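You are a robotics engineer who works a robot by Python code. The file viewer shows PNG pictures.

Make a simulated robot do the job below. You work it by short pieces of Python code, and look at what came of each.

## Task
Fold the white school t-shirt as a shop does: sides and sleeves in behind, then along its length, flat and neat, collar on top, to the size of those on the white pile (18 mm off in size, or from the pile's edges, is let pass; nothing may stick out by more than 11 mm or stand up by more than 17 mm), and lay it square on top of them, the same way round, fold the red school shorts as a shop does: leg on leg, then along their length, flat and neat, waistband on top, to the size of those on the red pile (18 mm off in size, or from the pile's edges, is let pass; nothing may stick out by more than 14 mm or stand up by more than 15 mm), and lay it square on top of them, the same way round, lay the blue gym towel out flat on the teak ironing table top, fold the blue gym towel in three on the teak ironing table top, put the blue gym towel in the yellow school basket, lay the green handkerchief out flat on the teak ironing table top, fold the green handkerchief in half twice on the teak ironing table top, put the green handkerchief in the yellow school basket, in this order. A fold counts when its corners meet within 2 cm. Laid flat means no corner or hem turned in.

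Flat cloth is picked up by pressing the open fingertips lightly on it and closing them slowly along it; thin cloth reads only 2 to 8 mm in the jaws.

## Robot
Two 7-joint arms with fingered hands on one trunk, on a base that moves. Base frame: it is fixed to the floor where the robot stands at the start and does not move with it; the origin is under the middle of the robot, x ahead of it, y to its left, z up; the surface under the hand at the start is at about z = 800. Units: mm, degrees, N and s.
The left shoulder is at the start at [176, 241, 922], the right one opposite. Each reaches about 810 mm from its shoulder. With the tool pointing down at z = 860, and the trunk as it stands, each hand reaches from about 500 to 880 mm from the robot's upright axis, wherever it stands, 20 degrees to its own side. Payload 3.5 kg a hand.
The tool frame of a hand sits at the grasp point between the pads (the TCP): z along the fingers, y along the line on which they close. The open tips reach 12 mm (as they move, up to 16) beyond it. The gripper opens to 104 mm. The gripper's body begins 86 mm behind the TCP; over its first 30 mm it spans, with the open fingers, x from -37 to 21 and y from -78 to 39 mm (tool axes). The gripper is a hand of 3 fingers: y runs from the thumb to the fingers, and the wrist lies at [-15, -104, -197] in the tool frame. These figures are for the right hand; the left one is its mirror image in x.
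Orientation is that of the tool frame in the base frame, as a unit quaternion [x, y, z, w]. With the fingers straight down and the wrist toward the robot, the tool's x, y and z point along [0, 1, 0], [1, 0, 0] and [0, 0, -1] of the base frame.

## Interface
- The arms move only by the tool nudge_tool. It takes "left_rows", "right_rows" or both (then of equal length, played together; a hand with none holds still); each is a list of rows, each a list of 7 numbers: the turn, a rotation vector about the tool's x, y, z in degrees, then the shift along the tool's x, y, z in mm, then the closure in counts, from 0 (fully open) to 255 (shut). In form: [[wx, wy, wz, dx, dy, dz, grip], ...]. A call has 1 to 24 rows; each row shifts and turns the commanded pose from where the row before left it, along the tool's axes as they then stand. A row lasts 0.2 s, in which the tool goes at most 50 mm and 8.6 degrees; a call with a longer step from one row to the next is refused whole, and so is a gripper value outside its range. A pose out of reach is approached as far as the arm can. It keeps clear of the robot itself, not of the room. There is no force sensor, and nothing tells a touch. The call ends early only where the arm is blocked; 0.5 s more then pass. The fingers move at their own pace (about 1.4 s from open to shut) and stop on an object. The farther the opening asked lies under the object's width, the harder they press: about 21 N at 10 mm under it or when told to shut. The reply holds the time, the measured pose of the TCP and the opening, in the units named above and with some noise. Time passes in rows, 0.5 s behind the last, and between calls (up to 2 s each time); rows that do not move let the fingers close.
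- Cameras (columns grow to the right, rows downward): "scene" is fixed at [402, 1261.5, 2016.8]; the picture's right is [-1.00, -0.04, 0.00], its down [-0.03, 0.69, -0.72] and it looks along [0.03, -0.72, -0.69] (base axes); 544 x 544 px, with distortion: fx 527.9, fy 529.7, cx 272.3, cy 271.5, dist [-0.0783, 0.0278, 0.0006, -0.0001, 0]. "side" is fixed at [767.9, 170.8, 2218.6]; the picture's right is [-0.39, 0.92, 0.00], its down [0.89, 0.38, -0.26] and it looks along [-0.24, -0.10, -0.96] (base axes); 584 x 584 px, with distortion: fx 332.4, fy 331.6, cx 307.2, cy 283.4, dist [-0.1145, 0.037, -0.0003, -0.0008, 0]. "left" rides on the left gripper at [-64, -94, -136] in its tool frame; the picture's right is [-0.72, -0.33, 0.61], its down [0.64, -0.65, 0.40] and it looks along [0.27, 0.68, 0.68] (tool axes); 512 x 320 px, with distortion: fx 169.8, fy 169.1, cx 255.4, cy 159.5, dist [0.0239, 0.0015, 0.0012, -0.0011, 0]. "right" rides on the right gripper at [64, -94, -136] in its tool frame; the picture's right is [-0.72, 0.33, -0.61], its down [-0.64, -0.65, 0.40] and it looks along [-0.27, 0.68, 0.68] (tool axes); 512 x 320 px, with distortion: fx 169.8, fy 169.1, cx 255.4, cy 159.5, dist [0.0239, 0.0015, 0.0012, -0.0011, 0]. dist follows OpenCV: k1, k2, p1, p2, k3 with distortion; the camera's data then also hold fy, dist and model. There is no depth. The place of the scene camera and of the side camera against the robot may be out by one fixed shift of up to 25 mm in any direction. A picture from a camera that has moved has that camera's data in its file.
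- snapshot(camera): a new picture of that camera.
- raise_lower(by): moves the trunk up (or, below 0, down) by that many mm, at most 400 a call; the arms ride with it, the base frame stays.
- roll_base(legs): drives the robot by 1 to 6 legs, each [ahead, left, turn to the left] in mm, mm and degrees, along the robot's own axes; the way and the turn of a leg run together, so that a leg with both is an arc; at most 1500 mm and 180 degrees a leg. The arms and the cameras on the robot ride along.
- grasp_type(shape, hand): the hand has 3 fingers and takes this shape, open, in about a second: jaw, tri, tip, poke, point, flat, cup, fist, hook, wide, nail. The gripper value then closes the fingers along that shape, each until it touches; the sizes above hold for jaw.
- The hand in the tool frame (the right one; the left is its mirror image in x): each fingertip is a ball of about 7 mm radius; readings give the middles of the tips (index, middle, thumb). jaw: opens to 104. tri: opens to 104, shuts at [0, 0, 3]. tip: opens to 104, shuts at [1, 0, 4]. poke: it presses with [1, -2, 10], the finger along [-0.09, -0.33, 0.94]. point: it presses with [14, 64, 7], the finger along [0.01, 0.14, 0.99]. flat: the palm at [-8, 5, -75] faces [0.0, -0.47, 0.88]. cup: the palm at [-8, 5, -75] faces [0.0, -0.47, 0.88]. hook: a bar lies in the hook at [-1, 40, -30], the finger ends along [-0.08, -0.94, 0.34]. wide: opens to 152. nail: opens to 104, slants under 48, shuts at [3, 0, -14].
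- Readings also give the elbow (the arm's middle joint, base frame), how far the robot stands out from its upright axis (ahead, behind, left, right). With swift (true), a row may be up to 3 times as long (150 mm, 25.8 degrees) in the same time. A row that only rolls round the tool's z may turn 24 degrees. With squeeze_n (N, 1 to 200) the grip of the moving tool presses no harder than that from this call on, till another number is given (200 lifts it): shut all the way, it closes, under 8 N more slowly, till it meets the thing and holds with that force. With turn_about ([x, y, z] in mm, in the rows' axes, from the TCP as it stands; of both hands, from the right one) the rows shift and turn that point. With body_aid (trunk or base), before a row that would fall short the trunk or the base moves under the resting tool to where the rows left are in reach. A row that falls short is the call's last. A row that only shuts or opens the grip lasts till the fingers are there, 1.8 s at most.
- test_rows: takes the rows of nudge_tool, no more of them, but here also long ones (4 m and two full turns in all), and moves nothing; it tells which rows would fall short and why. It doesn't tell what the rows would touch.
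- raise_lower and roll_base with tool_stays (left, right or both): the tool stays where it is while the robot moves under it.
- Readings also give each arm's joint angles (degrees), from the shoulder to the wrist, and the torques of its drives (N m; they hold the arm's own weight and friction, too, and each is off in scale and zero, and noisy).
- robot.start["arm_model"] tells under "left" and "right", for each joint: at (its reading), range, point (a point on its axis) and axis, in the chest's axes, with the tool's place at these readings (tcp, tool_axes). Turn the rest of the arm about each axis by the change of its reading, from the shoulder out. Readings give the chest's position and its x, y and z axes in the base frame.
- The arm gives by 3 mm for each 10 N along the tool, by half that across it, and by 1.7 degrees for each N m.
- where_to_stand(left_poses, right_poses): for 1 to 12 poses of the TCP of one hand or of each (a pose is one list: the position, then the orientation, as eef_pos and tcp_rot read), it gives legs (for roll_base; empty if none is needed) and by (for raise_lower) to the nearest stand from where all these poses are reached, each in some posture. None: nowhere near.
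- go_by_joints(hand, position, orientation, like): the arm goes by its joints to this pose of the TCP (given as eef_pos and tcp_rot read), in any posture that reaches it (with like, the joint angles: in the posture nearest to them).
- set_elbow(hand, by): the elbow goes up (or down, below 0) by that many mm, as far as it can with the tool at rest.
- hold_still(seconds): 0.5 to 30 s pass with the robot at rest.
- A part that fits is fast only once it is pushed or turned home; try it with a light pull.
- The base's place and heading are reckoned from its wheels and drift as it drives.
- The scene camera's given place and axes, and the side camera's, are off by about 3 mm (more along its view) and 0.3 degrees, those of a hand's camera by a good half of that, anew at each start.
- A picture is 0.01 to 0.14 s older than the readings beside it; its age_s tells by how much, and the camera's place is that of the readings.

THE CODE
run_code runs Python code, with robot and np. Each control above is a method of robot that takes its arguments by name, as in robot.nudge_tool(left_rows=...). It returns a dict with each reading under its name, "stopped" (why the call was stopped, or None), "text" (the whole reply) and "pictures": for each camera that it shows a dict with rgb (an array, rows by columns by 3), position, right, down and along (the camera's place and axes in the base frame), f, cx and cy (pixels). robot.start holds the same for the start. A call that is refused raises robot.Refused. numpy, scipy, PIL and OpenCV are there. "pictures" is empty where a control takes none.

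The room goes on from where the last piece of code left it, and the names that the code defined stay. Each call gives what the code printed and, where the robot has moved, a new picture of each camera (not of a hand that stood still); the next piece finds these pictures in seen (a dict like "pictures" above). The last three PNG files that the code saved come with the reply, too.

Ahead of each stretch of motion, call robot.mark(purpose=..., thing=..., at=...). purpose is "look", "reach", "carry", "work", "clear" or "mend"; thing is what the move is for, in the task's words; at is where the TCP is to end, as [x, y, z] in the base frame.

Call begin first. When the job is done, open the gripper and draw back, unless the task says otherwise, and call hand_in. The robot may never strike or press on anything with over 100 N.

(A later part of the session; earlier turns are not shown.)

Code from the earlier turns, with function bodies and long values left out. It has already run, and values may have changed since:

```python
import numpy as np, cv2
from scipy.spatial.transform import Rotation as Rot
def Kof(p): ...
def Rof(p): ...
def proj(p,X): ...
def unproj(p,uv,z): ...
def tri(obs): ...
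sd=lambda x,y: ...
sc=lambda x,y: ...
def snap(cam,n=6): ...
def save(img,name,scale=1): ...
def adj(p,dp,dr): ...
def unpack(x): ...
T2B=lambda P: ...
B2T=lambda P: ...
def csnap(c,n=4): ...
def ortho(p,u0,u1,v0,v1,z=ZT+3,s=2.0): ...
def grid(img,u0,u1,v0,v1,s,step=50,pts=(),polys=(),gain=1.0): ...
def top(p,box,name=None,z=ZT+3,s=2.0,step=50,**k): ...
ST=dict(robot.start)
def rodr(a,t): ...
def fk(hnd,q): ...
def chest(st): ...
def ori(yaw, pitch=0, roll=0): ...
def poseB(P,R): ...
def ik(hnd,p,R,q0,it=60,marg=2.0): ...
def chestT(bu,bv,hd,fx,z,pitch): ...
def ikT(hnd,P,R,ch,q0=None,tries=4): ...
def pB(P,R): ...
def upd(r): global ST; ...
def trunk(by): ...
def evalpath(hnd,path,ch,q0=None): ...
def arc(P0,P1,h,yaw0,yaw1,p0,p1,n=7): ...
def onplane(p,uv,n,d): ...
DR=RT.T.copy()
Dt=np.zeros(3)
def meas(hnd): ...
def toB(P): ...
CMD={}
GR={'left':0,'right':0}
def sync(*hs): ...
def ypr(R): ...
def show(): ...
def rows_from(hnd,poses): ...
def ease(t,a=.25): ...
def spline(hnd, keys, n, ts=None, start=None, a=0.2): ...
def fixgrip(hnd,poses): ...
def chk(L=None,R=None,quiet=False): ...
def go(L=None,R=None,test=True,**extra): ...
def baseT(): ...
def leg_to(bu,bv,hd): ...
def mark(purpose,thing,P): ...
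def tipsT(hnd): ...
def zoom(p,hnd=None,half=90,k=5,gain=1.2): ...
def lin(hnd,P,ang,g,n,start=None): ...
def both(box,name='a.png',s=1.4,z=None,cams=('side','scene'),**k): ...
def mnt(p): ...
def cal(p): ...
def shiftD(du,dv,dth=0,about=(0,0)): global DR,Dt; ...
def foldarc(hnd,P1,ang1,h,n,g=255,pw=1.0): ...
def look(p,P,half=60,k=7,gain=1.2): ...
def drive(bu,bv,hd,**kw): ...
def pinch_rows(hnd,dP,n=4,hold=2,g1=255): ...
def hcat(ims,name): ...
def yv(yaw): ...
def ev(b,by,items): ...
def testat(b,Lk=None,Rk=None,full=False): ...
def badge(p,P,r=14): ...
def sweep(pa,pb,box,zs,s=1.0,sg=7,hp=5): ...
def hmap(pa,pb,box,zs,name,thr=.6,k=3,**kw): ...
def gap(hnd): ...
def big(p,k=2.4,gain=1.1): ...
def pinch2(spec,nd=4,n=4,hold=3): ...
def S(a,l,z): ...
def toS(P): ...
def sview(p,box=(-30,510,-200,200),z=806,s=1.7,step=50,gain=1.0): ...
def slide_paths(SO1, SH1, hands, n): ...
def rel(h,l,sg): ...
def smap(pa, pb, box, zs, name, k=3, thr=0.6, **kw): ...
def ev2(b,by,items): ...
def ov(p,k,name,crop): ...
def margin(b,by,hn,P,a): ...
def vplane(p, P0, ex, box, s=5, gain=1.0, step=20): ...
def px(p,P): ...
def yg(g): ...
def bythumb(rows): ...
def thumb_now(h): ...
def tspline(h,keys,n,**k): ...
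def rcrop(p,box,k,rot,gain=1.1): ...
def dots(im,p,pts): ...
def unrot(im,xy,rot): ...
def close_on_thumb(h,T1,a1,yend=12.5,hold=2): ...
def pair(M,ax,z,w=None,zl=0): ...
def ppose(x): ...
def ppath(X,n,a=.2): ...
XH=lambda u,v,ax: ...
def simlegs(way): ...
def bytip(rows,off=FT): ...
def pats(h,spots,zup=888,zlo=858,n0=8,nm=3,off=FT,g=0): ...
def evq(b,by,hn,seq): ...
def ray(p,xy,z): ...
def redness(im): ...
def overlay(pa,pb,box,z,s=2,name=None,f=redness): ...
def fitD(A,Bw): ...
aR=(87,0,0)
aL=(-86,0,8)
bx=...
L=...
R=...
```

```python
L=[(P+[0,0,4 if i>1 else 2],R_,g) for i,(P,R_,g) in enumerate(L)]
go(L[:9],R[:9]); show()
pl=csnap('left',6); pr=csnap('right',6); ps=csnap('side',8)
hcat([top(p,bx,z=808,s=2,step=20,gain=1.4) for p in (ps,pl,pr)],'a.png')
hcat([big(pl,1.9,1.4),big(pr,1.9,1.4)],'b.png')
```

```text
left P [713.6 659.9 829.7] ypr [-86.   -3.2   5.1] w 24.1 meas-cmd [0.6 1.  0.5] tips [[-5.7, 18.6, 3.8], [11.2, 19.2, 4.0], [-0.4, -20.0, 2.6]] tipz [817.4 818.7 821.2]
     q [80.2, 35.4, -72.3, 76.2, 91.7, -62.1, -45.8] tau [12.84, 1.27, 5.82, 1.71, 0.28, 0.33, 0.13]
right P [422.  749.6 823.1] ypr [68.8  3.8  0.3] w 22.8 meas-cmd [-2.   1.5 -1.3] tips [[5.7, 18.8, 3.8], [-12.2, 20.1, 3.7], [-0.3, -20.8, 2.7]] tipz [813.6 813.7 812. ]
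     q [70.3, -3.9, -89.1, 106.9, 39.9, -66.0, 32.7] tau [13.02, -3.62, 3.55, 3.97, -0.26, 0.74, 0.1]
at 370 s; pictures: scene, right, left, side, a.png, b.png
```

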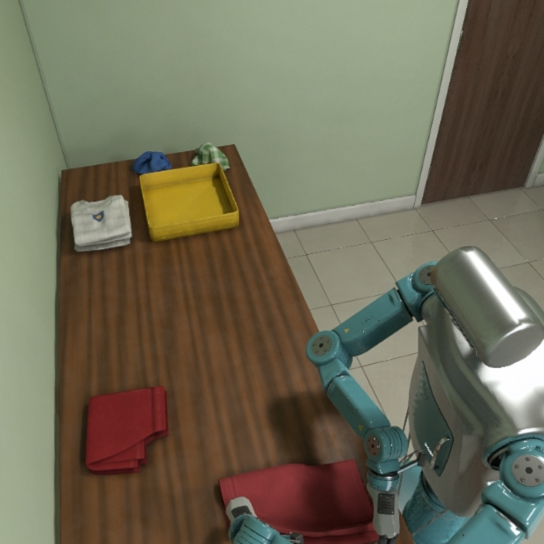

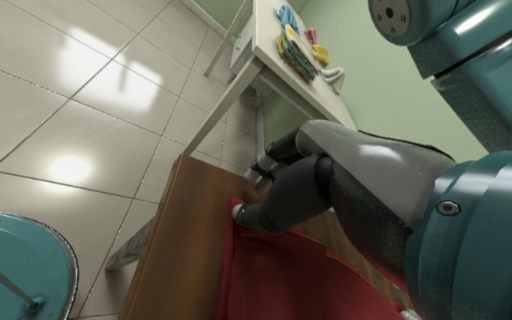

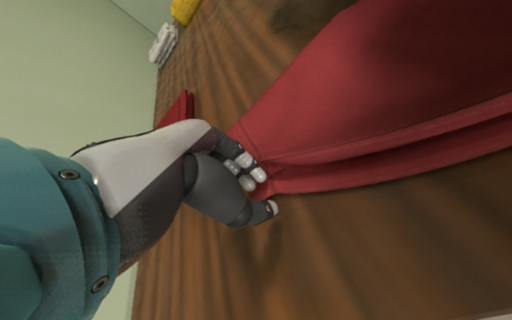

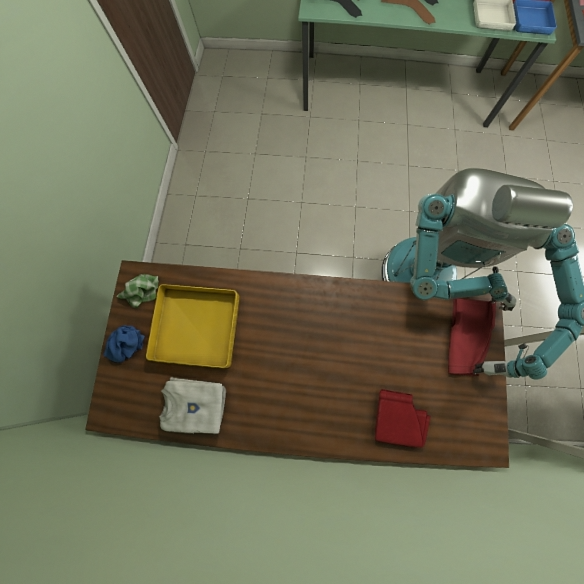

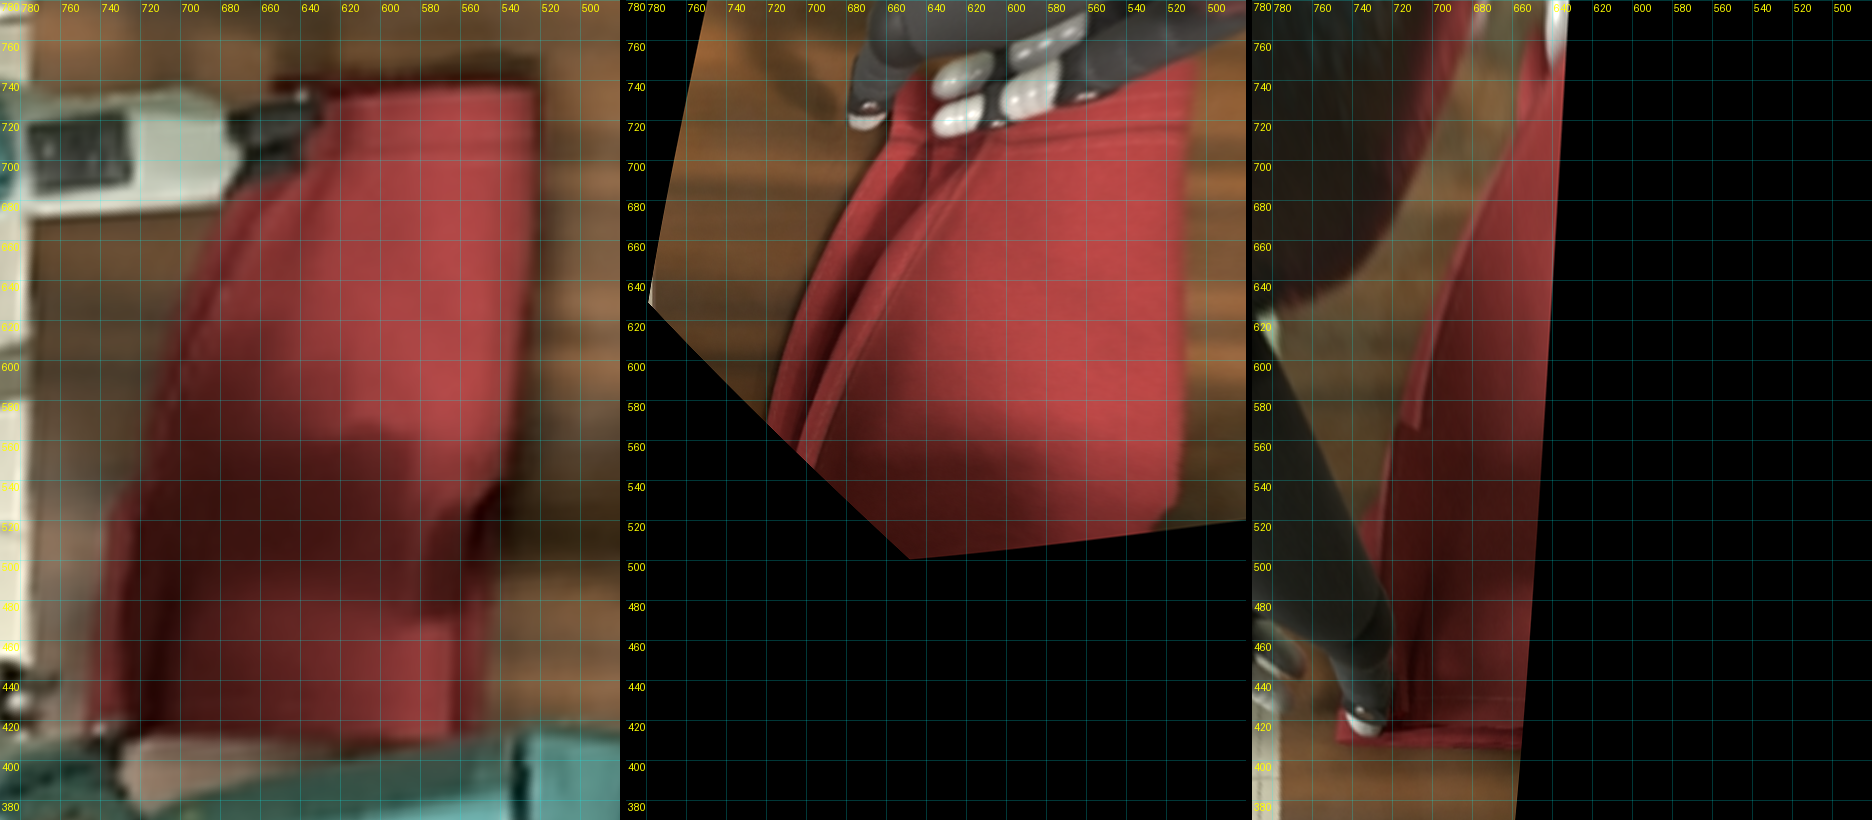

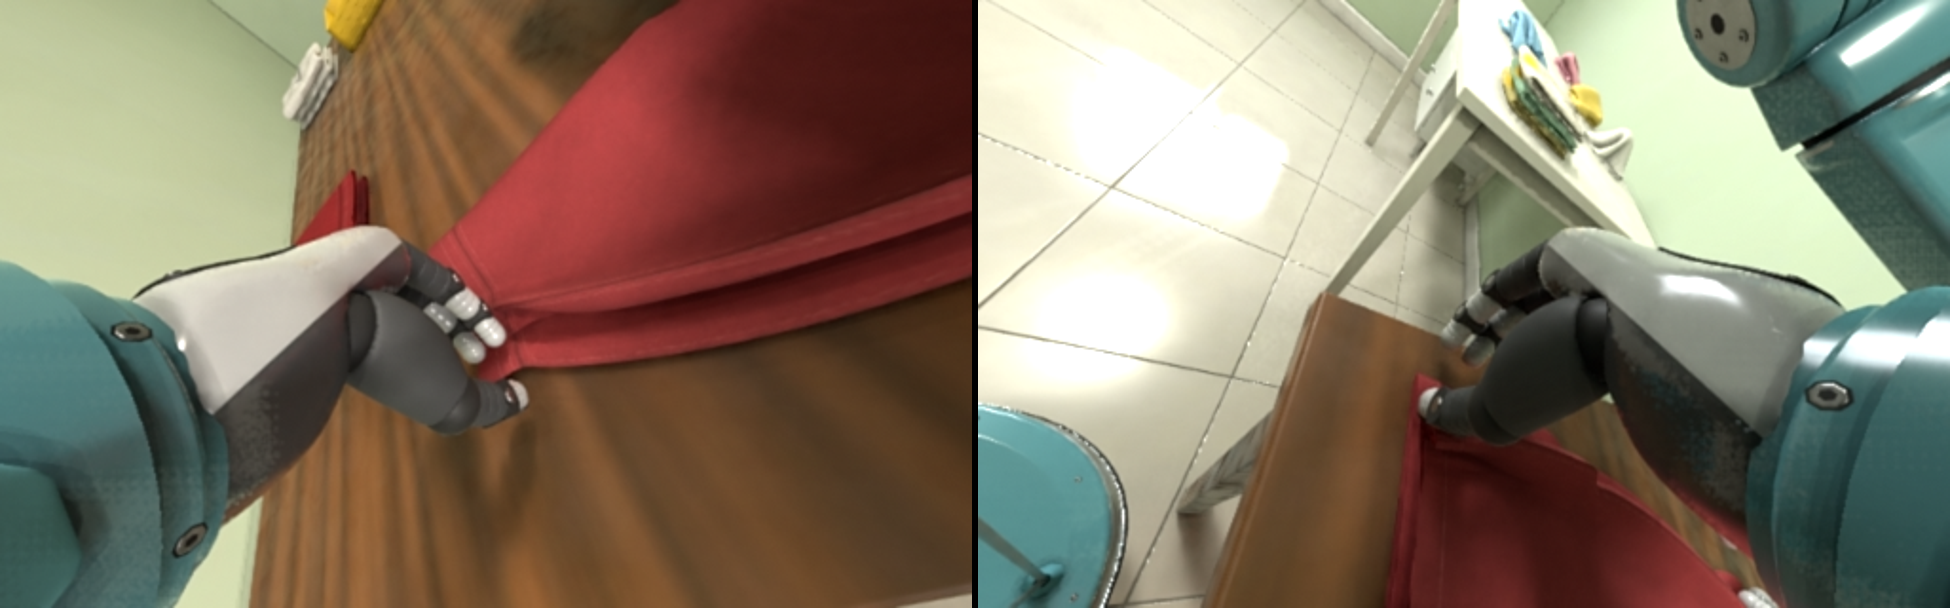

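```python
L2=L[9:]+spline('left',[((720,700,900),(-70,0,4),150)],5,start=(L[-1][0],ypr(L[-1][1]),195),a=.1)
R2=R[9:]+spline('right',[((440,730,905),(48,0,0),150)],5,start=(R[-1][0],ypr(R[-1][1]),195),a=.1)
mark('clear','red school shorts',(440,730,905))
go(L2,R2); show()
pl=csnap('left',6); pr=csnap('right',6); ps=csnap('side',8); pc=csnap('scene',8)
hcat([top(p,bx,z=810,s=2,step=20,gain=1.5) for p in (ps,pc,pl)],'a.png')
hcat([big(pl,1.9,1.4),big(pr,1.9,1.4)],'b.png')
```

```text
left P [719.5 700.5 899.8] ypr [-70.   -0.1   4.1] w 41.6 meas-cmd [-0.5  0.5 -0.2] tips [[-6.3, 27.7, 4.4], [11.2, 28.6, 4.0], [0.3, -29.0, 3.1]] tipz [887.9 889.6 889.8]
     q [85.5, 45.5, -70.9, 86.7, 90.2, -61.5, -26.5] tau [11.75, 2.04, 6.65, 1.17, 0.26, 0.56, 0.06]
right P [441.  729.6 903.6] ypr [48.2  0.  -0.1] w 39.2 meas-cmd [ 1.  -0.4 -1.4] tips [[5.7, 28.2, 3.6], [-11.3, 27.8, 4.1], [0.4, -29.2, 3.0]] tipz [893.  892.5 893.6]
     q [89.6, -7.6, -87.5, 111.7, 48.0, -80.2, 62.2] tau [14.16, -1.88, 4.24, 1.27, -0.35, 0.37, 0.09]
at 372 s; pictures: scene, right, left, side, a.png, b.png
```

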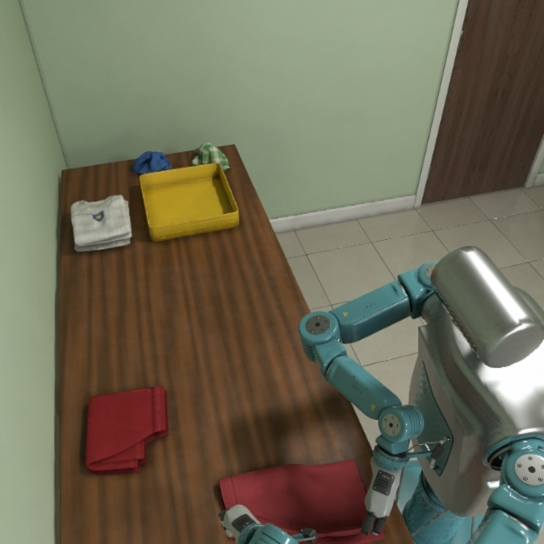

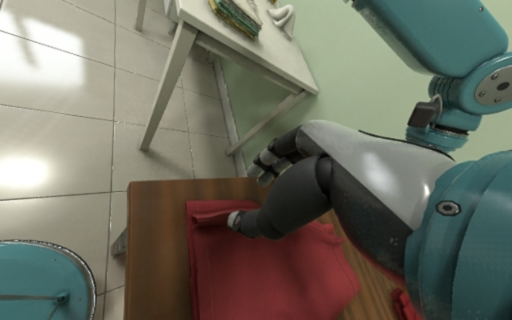

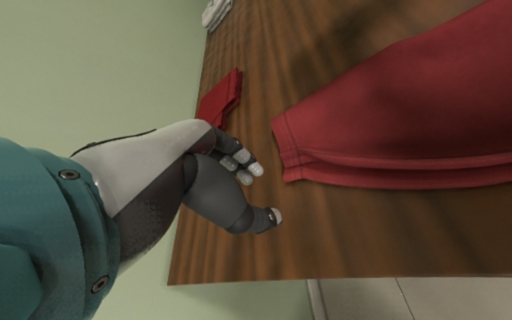

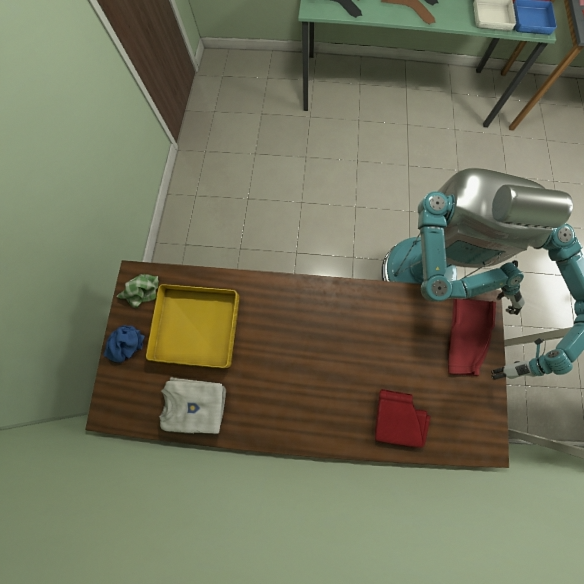

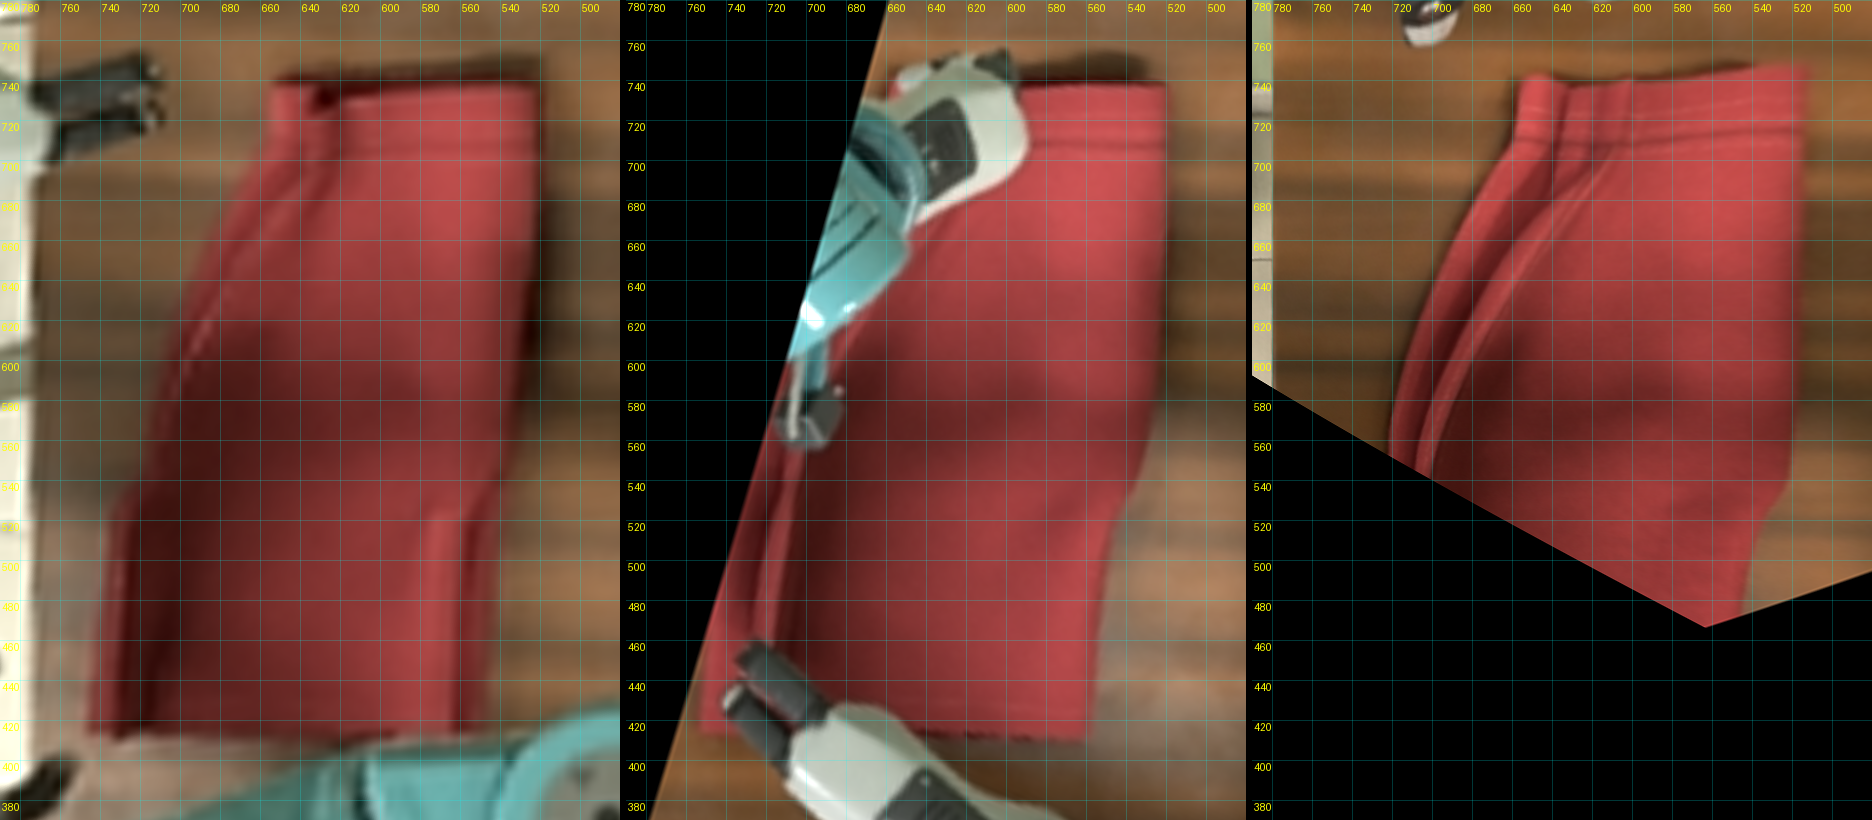

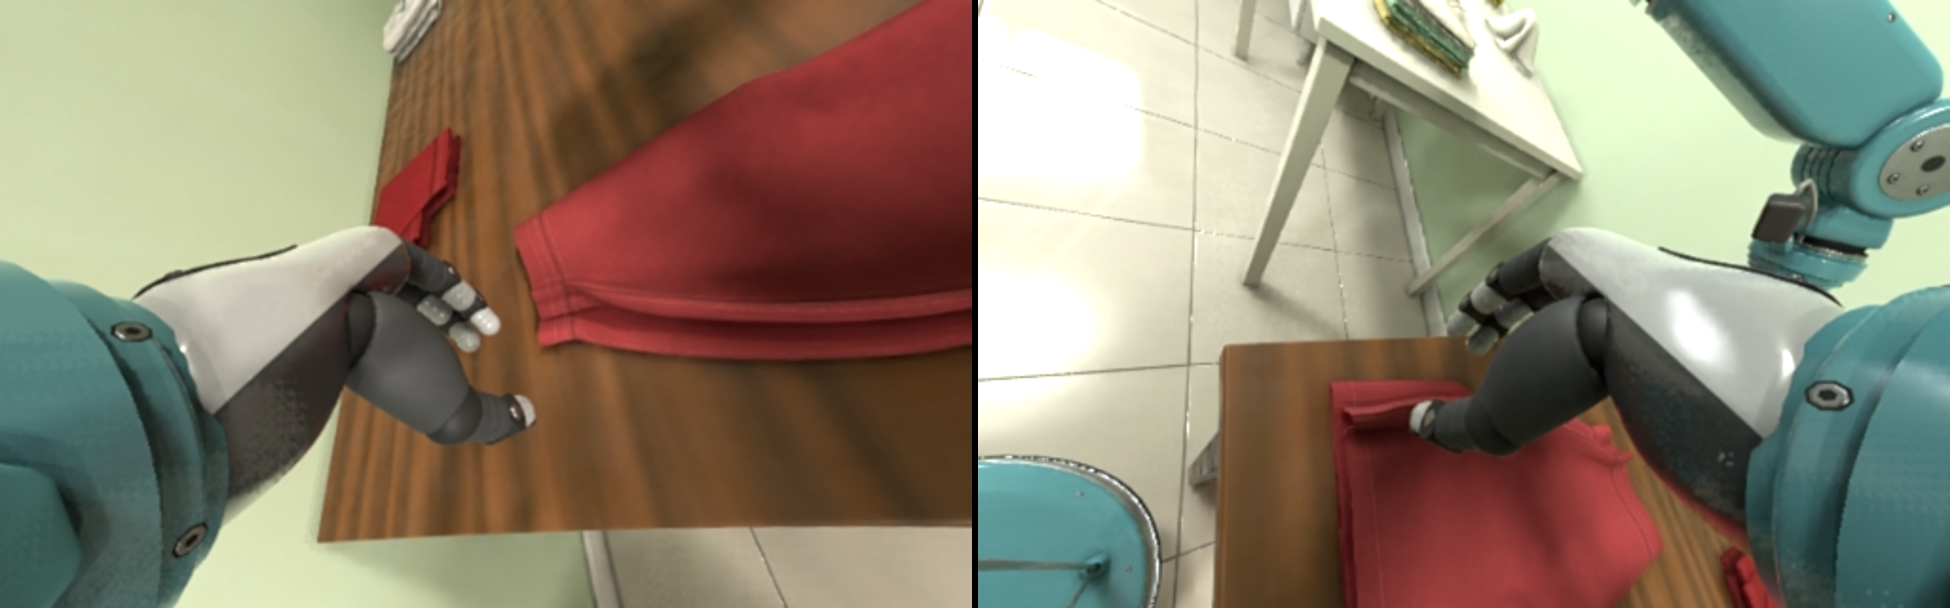

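```python
pl=csnap('left',12); pr=csnap('right',12)
print(B2T(pl['position']),B2T(pr['position']))
iA=look(pr,np.array([430,715,810.]),32,14,1.7); iB=look(pr,np.array([715,625,815.]),32,14,1.7); iC=look(pl,np.array([700,630,815.]),40,11,1.9)
hcat([iA,iB],'a.png'); hcat([iC,look(pc,np.array([470,700,810.]),40,11,1.8)],'b.png')
hcat([hmap(pl,pr,(540,770,490,760),np.arange(802,845,1.),None,k=3,hp=8,sg=6,thr=.6),hmap(ps,pr,(390,770,490,760),np.arange(802,845,1.),None,k=2,hp=10,sg=8,thr=.6)],'c.png')
```

```text
[ 617.81183952  765.06159995 1030.69064   ] [ 329.3064233  701.7442263 1039.92376  ]
at 372 s; pictures: a.png, b.png, c.png
```

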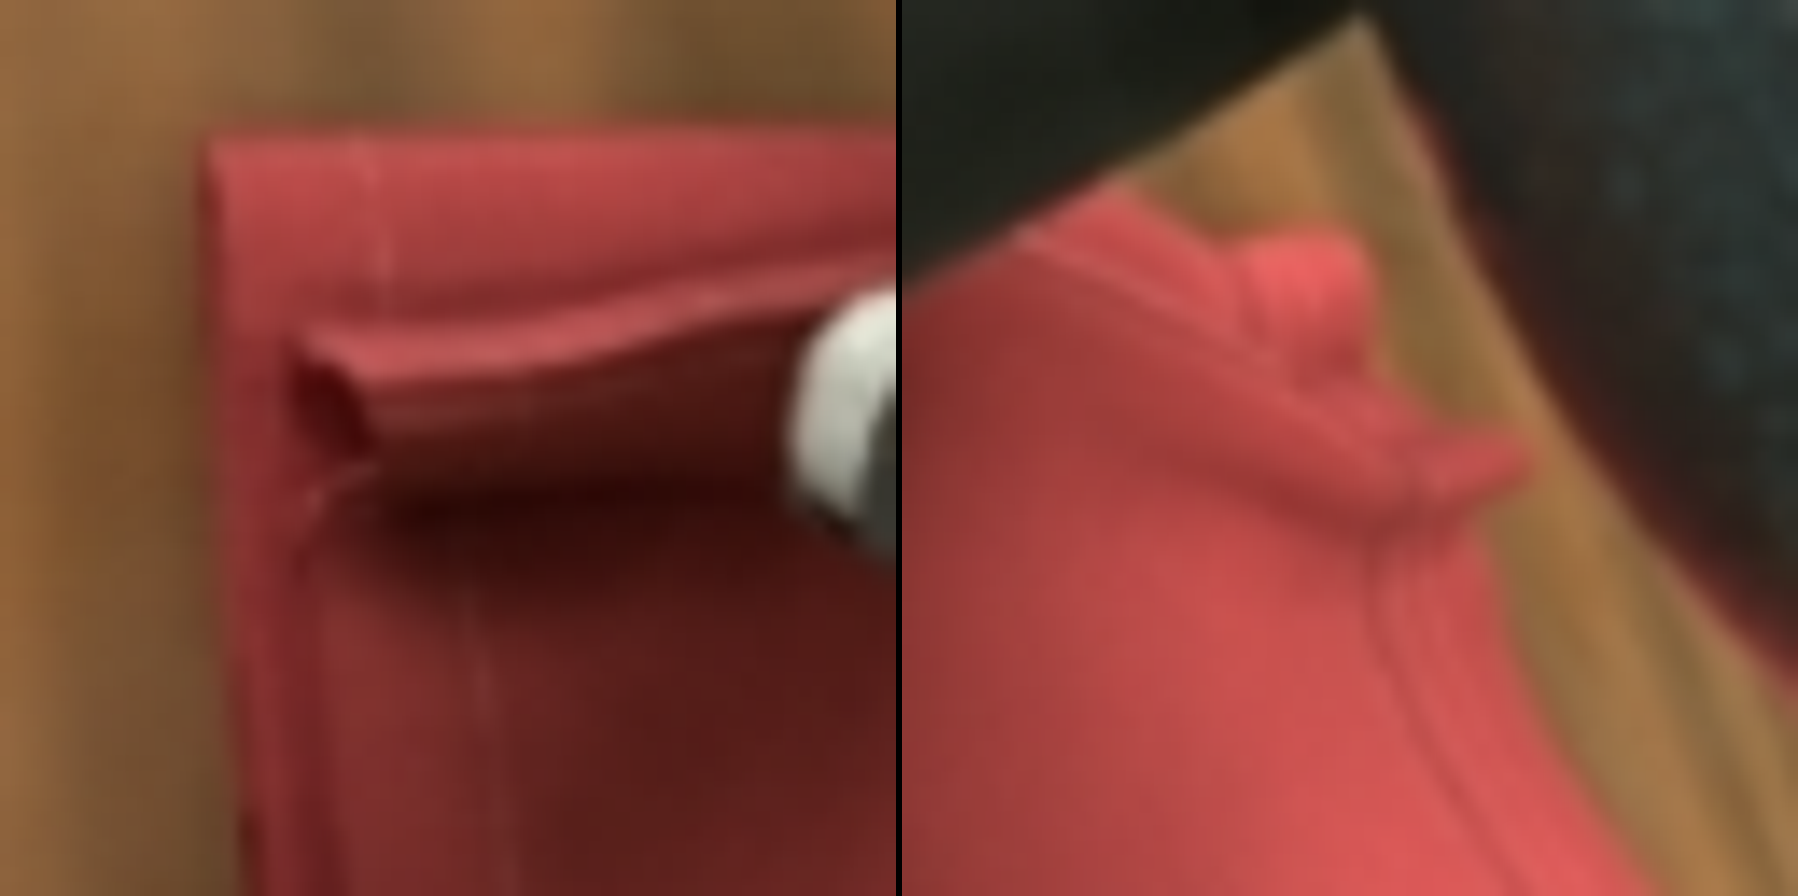

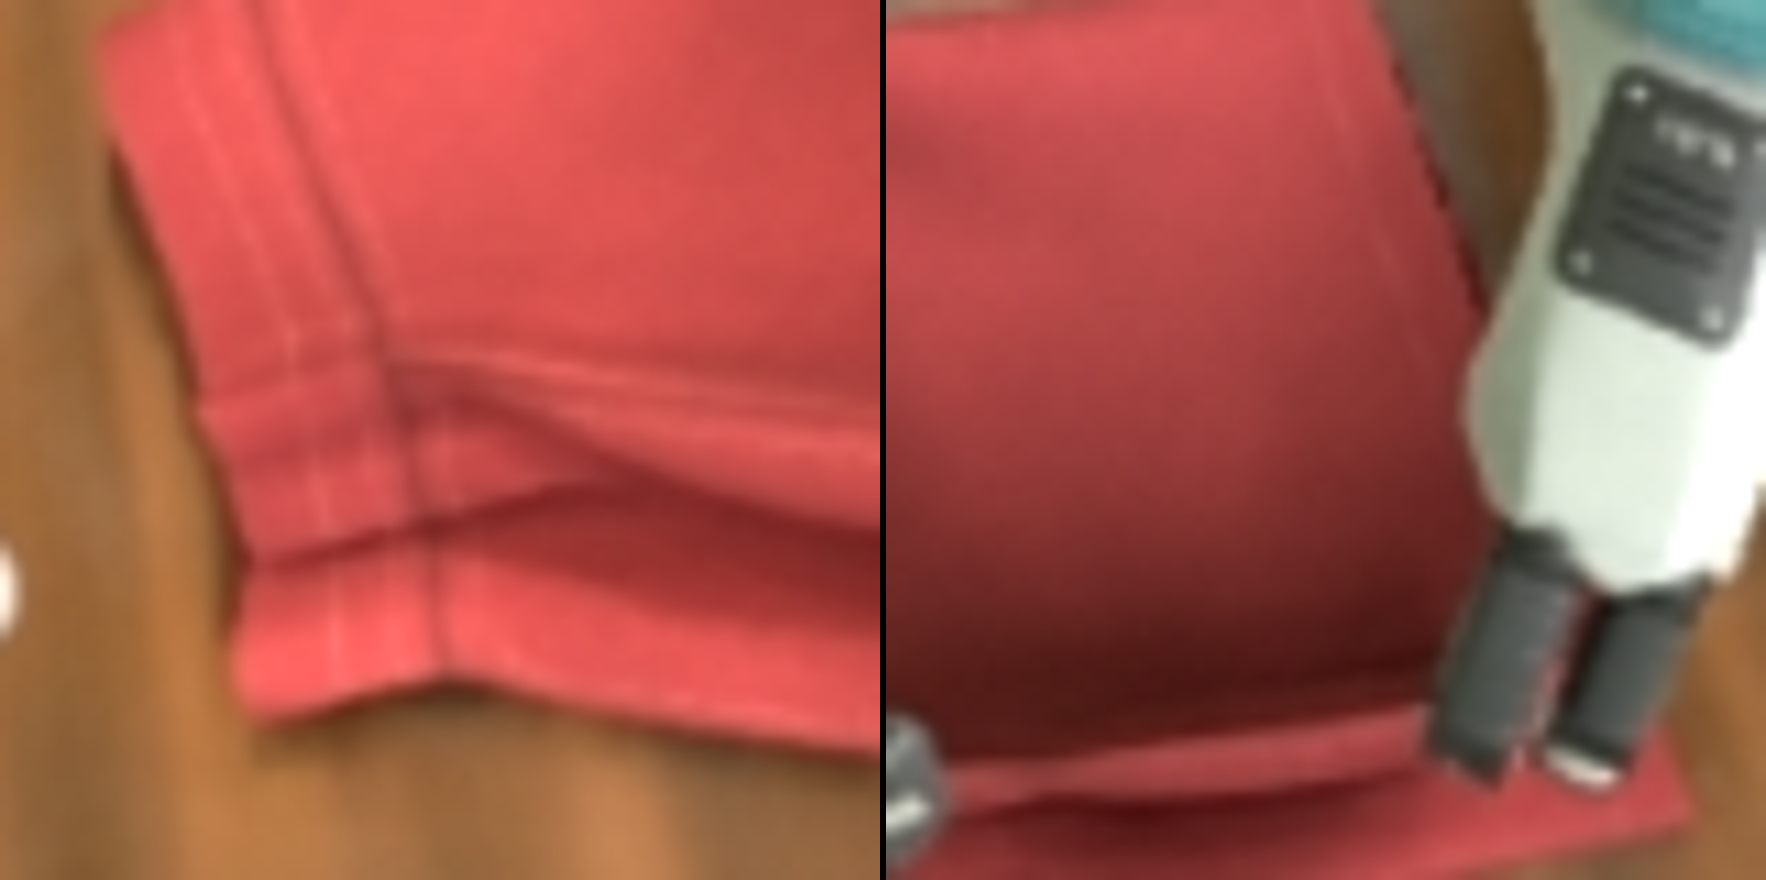

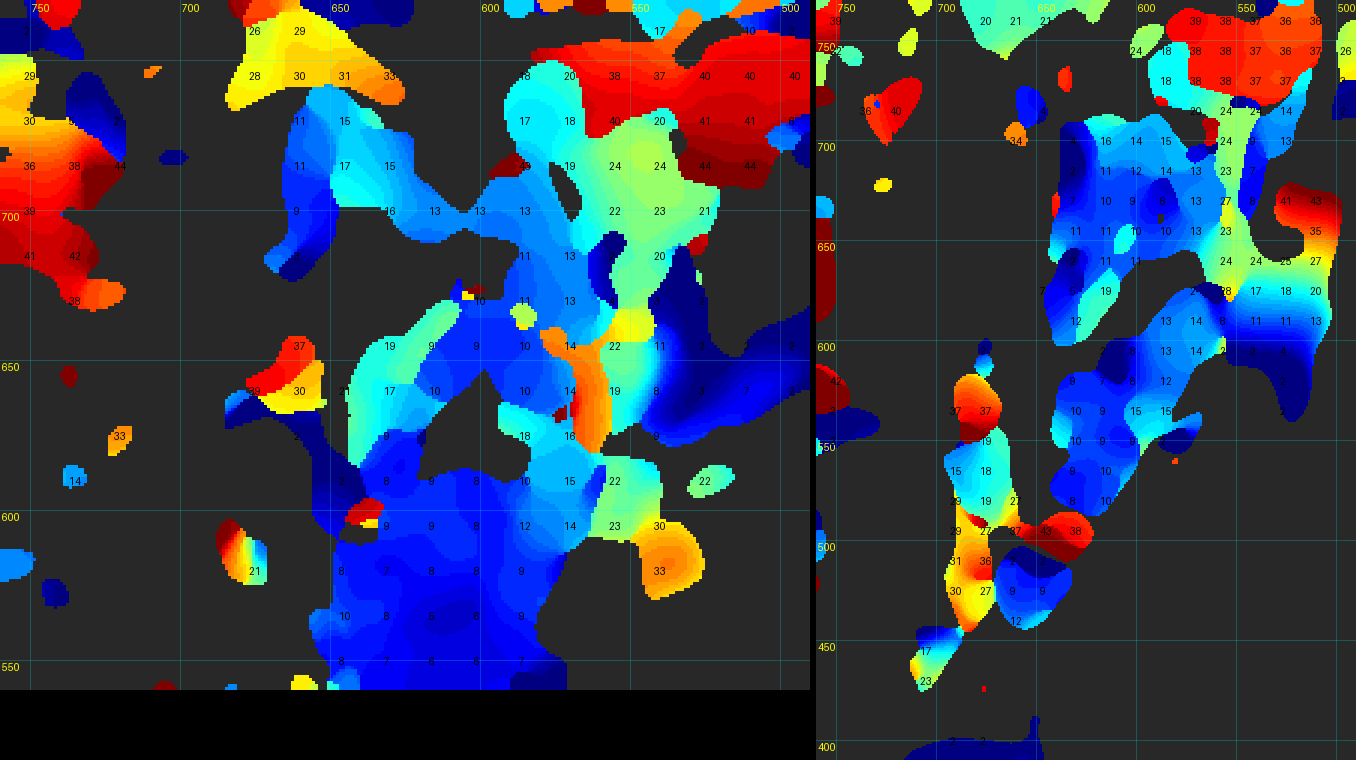

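```python
cR_=np.array([483,706.5,0]); cL_=np.array([663,651,0]); nR=np.array([.09,1,0]); nL=np.array([.35,.94,0])
aR=(-3,0,4); aL=(-31,3,-4)
kR=[(cR_-nR*24+[0,0,860],aR),(cR_-nR*24+[0,0,823],aR),(cR_+nR*18+[0,0,816],aR)]
kL=[(cL_-nL*27+[0,0,860],aL),(cL_-nL*27+[0,0,826],aL),(cL_+nL*17+[0,0,818],aL)]
GRs=dict(GR)
for b in ((20,680,0),(0,720,0),(20,720,5),(20,640,10),(30,720,-8)):
    print(b,testat(b,kL,kR)); print('   ',evq(b,200,'left',kL),evq(b,200,'right',kR))
```

```text
(20, 680, 0) every row is in reach
    l [e0 j2 8 j4 69 j6 -50] [e0 j2 8 j4 66 j6 -47] [e0 j2 12 j4 66 j6 -44] r [e0 j2 17 j4 117 j6 -99] [e0 j2 17 j4 115 j6 -95] [e0 j2 9 j4 107 j6 -95]
(0, 720, 0) every row is in reach
    l [e0 j2 -2 j4 52 j6 -48] [e0 j2 -4 j4 49 j6 -45] [e0 j2 2 j4 50 j6 -43] r [e0 j2 25 j4 119 j6 -94] [e0 j2 25 j4 117 j6 -91] [e0 j2 16 j4 110 j6 -91]
(20, 720, 5) every row is in reach
    l [e0 j2 -9 j4 50 j6 -48] [e0 j2 -10 j4 46 j6 -45] [e0 j2 -5 j4 48 j6 -43] r [e0 j2 31 j4 128 j6 -100] [e0 j2 31 j4 126 j6 -96] [e0 j2 23 j4 119 j6 -97]
(20, 640, 10) every row is in reach
    l [e0 j2 -3 j4 56 j6 -47] [e0 j2 -4 j4 52 j6 -44] [e0 j2 -1 j4 50 j6 -42] r [e0 j2 21 j4 121 j6 -105] [e0 j2 21 j4 119 j6 -101] [e0 j2 13 j4 110 j6 -100]
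(30, 720, -8) every row is in reach
    l [e0 j2 16 j4 79 j6 -55] [e0 j2 16 j4 76 j6 -51] [e0 j2 21 j4 78 j6 -48] r [e0 j2 15 j4 117 j6 -95] [e0 j2 15 j4 115 j6 -91] [e0 j2 7 j4 107 j6 -92]
at 372 s; pictures: scene, side
```

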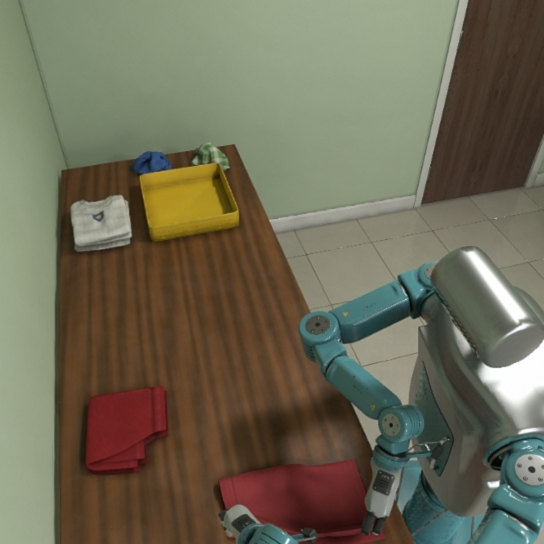

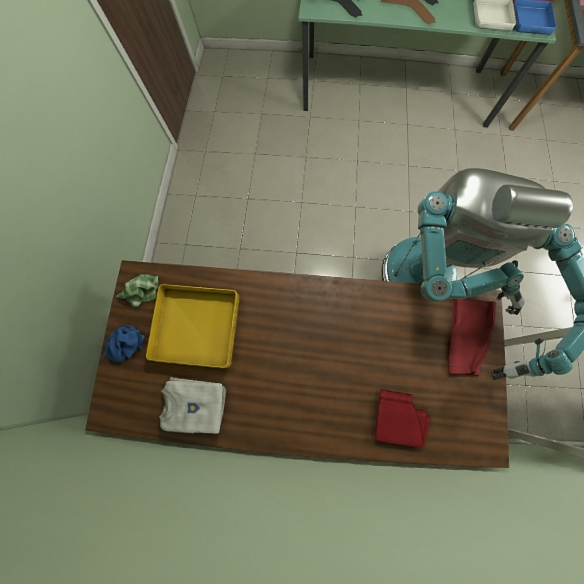

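```python
print(testat((40,635,0),kL,kR))
mark('mend','red school shorts',cR_+nR*18+[0,0,816])
drive(40,635,0)
def seq(h,c,n,ang,o0,o1,z0,z1):
    rows=spline(h,[(c+n*o0+[0,0,z0+40],ang,0),(c+n*o0+[0,0,z0],ang,0)],13); R_=ori(*ang)
    rows=[(P,Rr,0 if i>1 else g) for i,(P,Rr,g) in enumerate(rows)]
    for t,z in ((.15,z0),(.35,z0),(.55,z0),(.75,z0-.5),(.92,z0-2.5),(1,z1),(1,z1),(1,z1),(1,z1+10),(1,z1+30),(1,z1+55)):
        rows.append((c+n*(o0+(o1-o0)*t)+[0,0,z],R_,0))
    return rows
L=seq('left',cL_,nL,aL,-27,18,826,817); R=seq('right',cR_,nR,aR,-24,19,823,815)
if chk(L,R):
    go(L,R); show()
    pl=csnap('left',8); pr=csnap('right',8); ps=csnap('side',8); pc=csnap('scene',8)
    hcat([top(p,bx,z=810,s=2,step=20,gain=1.5) for p in (pc,pl,pr)],'a.png')
    hcat([big(pl,1.9,1.4),big(pr,1.9,1.4)],'b.png')
```

```text
every row is in reach
base [4.380e+01 6.309e+02 1.000e-01] t 373.4
left 24 max turn 5.5 max step 35.5
right 24 max turn 10.2 max step 30.8
every row is in reach
left fingertips at the last pose, as now bent (base frame): [[478.0, 813.0, 870.0], [483.0, 829.0, 869.0], [424.0, 834.0, 868.0]]
right fingertips at the last pose, as now bent (base frame): [[288.0, 845.0, 866.0], [292.0, 829.0, 865.0], [233.0, 826.0, 867.0]]
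Traceback (most recent call last):
  File "code181", line 12, in <module>
    go(L,R); show()
    ~~^^^^^
  File "code13", line 56, in go
    r=upd(robot.nudge_tool(**{h_+'_rows':rows_from(h_,p_) for h_,p_ in part.items()},**extra))
          ~~~~~~~~~~~~~~~~^^^^^^^^^^^^^^^^^^^^^^^^^^^^^^^^^^^^^^^^^^^^^^^^^^^^^^^^^^^^^^^^^^^
Refused: row 3 steps farther than a row can; nothing moved
at 373 s; pictures: scene, right, left, side
```

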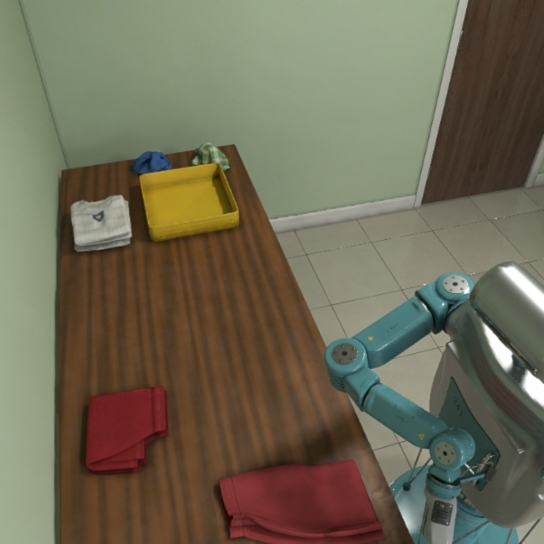

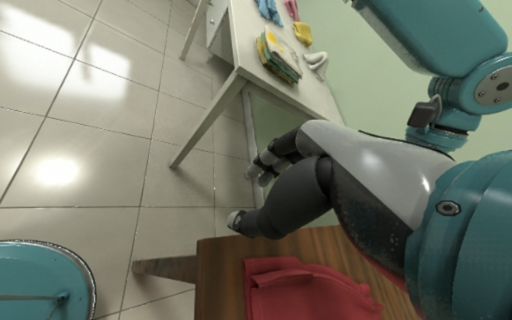

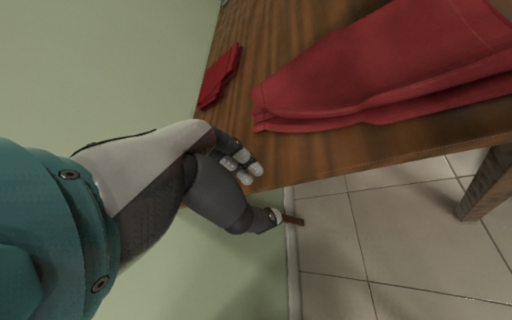

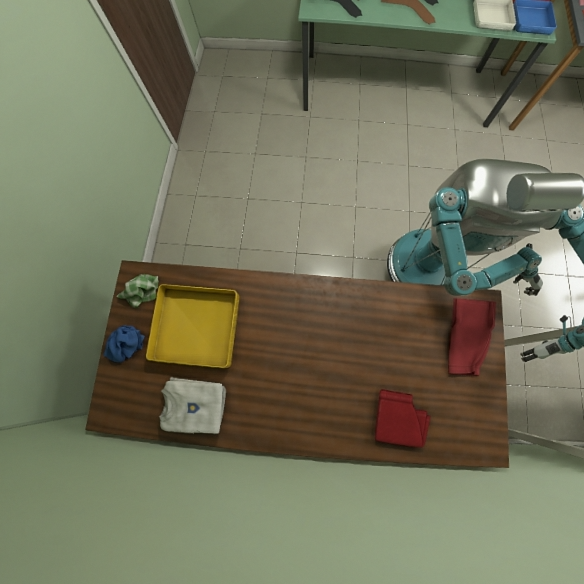

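```python
from scipy.spatial.transform import Slerp
def split(L,R,lim=8.2,step=47):
    hs={h:list(p) for h,p in(('left',L),('right',R)) if p}; n=max(len(p) for p in hs.values())
    for h in hs: hs[h]+=[hs[h][-1]]*(n-len(hs[h]))
    out={h:[] for h in hs}; prev={h:(CMD[h][0],CMD[h][1],GR[h]) for h in hs}
    for i in range(n):
        k=1
        for h in hs:
            a=np.degrees(Rot.from_matrix(prev[h][1].T@hs[h][i][1]).magnitude()); d=np.linalg.norm(np.array(hs[h][i][0])-prev[h][0]); k=max(k,int(np.ceil(a/lim)),int(np.ceil(d/step)))
        for h in hs:
            P0,R0,g0=prev[h]; P1,R1,g1=hs[h][i]; rv=Rot.from_matrix(R0.T@R1).as_rotvec()
            for j in range(1,k+1): out[h].append((P0+(np.array(P1)-P0)*j/k,R0@Rot.from_rotvec(rv*j/k).as_matrix(),g0+(g1-g0)*j/k))
            prev[h]=(np.array(P1,float),R1,g1)
    return out.get('left'),out.get('right')
_go=go
def go(L=None,R=None,**k): return _go(*split(L,R),**k)
print(B2T(np.array(ST['left_elbow'])), DR@np.array(ST['left_elbow'])+Dt)
pl=csnap('left',8); pr=csnap('right',8); pc=csnap('scene',8); ps=csnap('side',8)
hcat([top(p,bx,z=806,s=1.6,step=20,gain=1.5) for p in (ps,pc,pl,pr)],'a.png')
```

```text
[ 391.95885612 1058.63910522 1068.4       ] [ 356.23574525 1069.54218274 1068.4       ]
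(picture shrunk)
at 373 s; pictures: a.png
```

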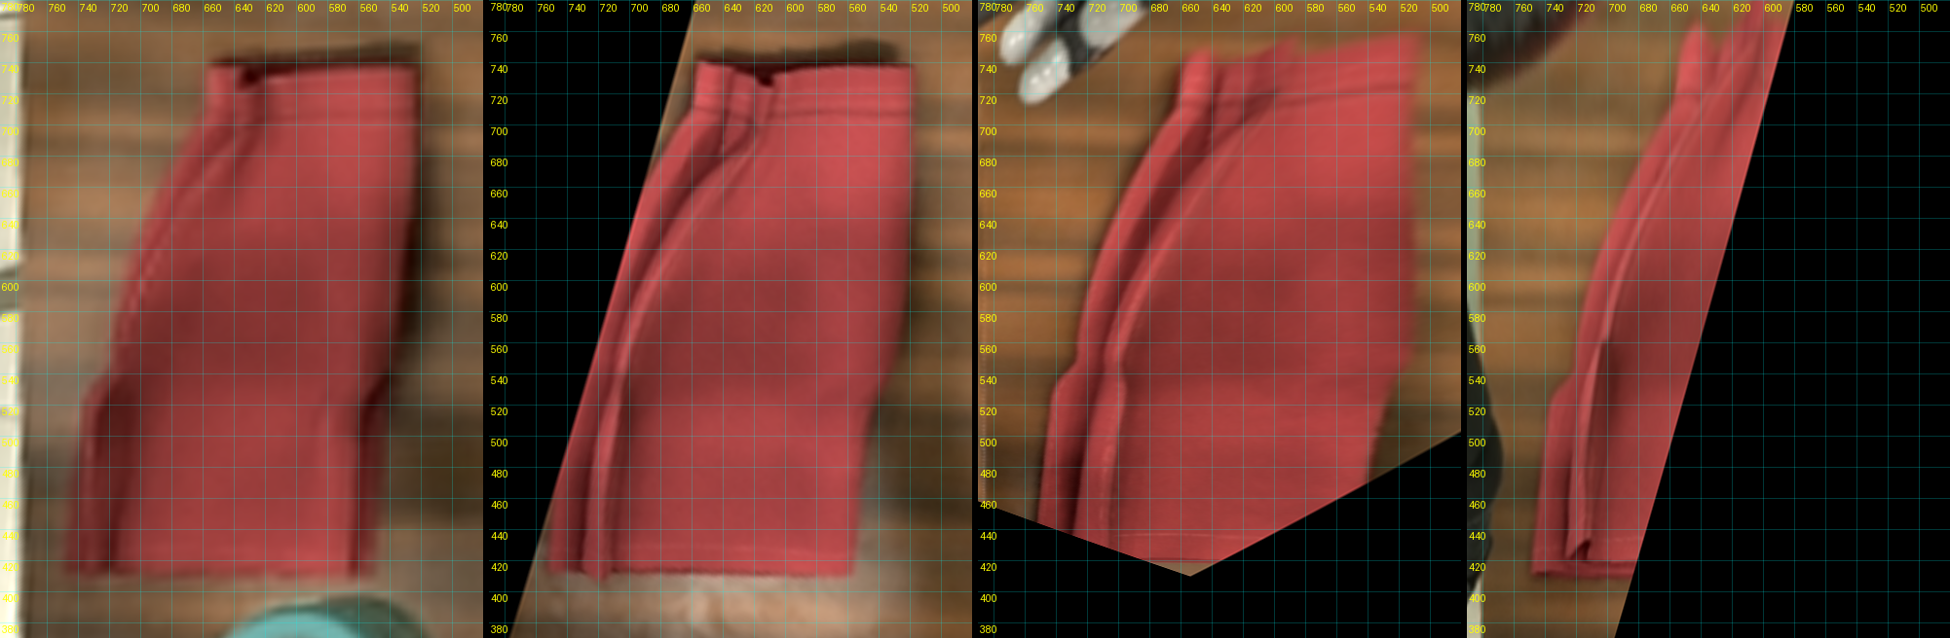

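```python
go(L,R); show()
pl=csnap('left',8); pr=csnap('right',8); ps=csnap('side',8); pc=csnap('scene',8)
hcat([top(p,bx,z=810,s=1.6,step=20,gain=1.5) for p in (ps,pc,pl,pr)],'a.png')
hcat([big(pl,1.9,1.4),big(pr,1.9,1.4)],'b.png')
```

```text
left P [668.4 668.  872.7] ypr [-31.1   3.   -3.9] w 97.6 meas-cmd [-0.9  0.1  0.7] tips [[-5.9, 57.9, 3.4], [10.7, 58.5, 4.1], [0.7, -59.9, 0.6]] tipz [865.7 863.9 862. ]
     q [85.6, 23.4, -78.0, 82.5, 58.5, -56.4, 31.9] tau [12.5, -0.24, 6.41, 1.31, -0.13, 0.64, 0.0]
right P [488.1 724.4 869.8] ypr [-2.9 -0.1  4. ] w 102.7 meas-cmd [ 3.4 -1.1 -0.2] tips [[5.7, 54.8, 4.2], [-11.0, 59.5, 3.5], [-0.2, -59.5, 1.8]] tipz [858.9 858.4 861.1]
     q [83.4, -0.7, -86.0, 104.2, 36.0, -103.1, 100.2] tau [16.05, -2.14, 3.5, 1.92, -0.42, 0.04, 0.2]
(picture shrunk)
at 380 s; pictures: scene, right, left, side, a.png, b.png
```

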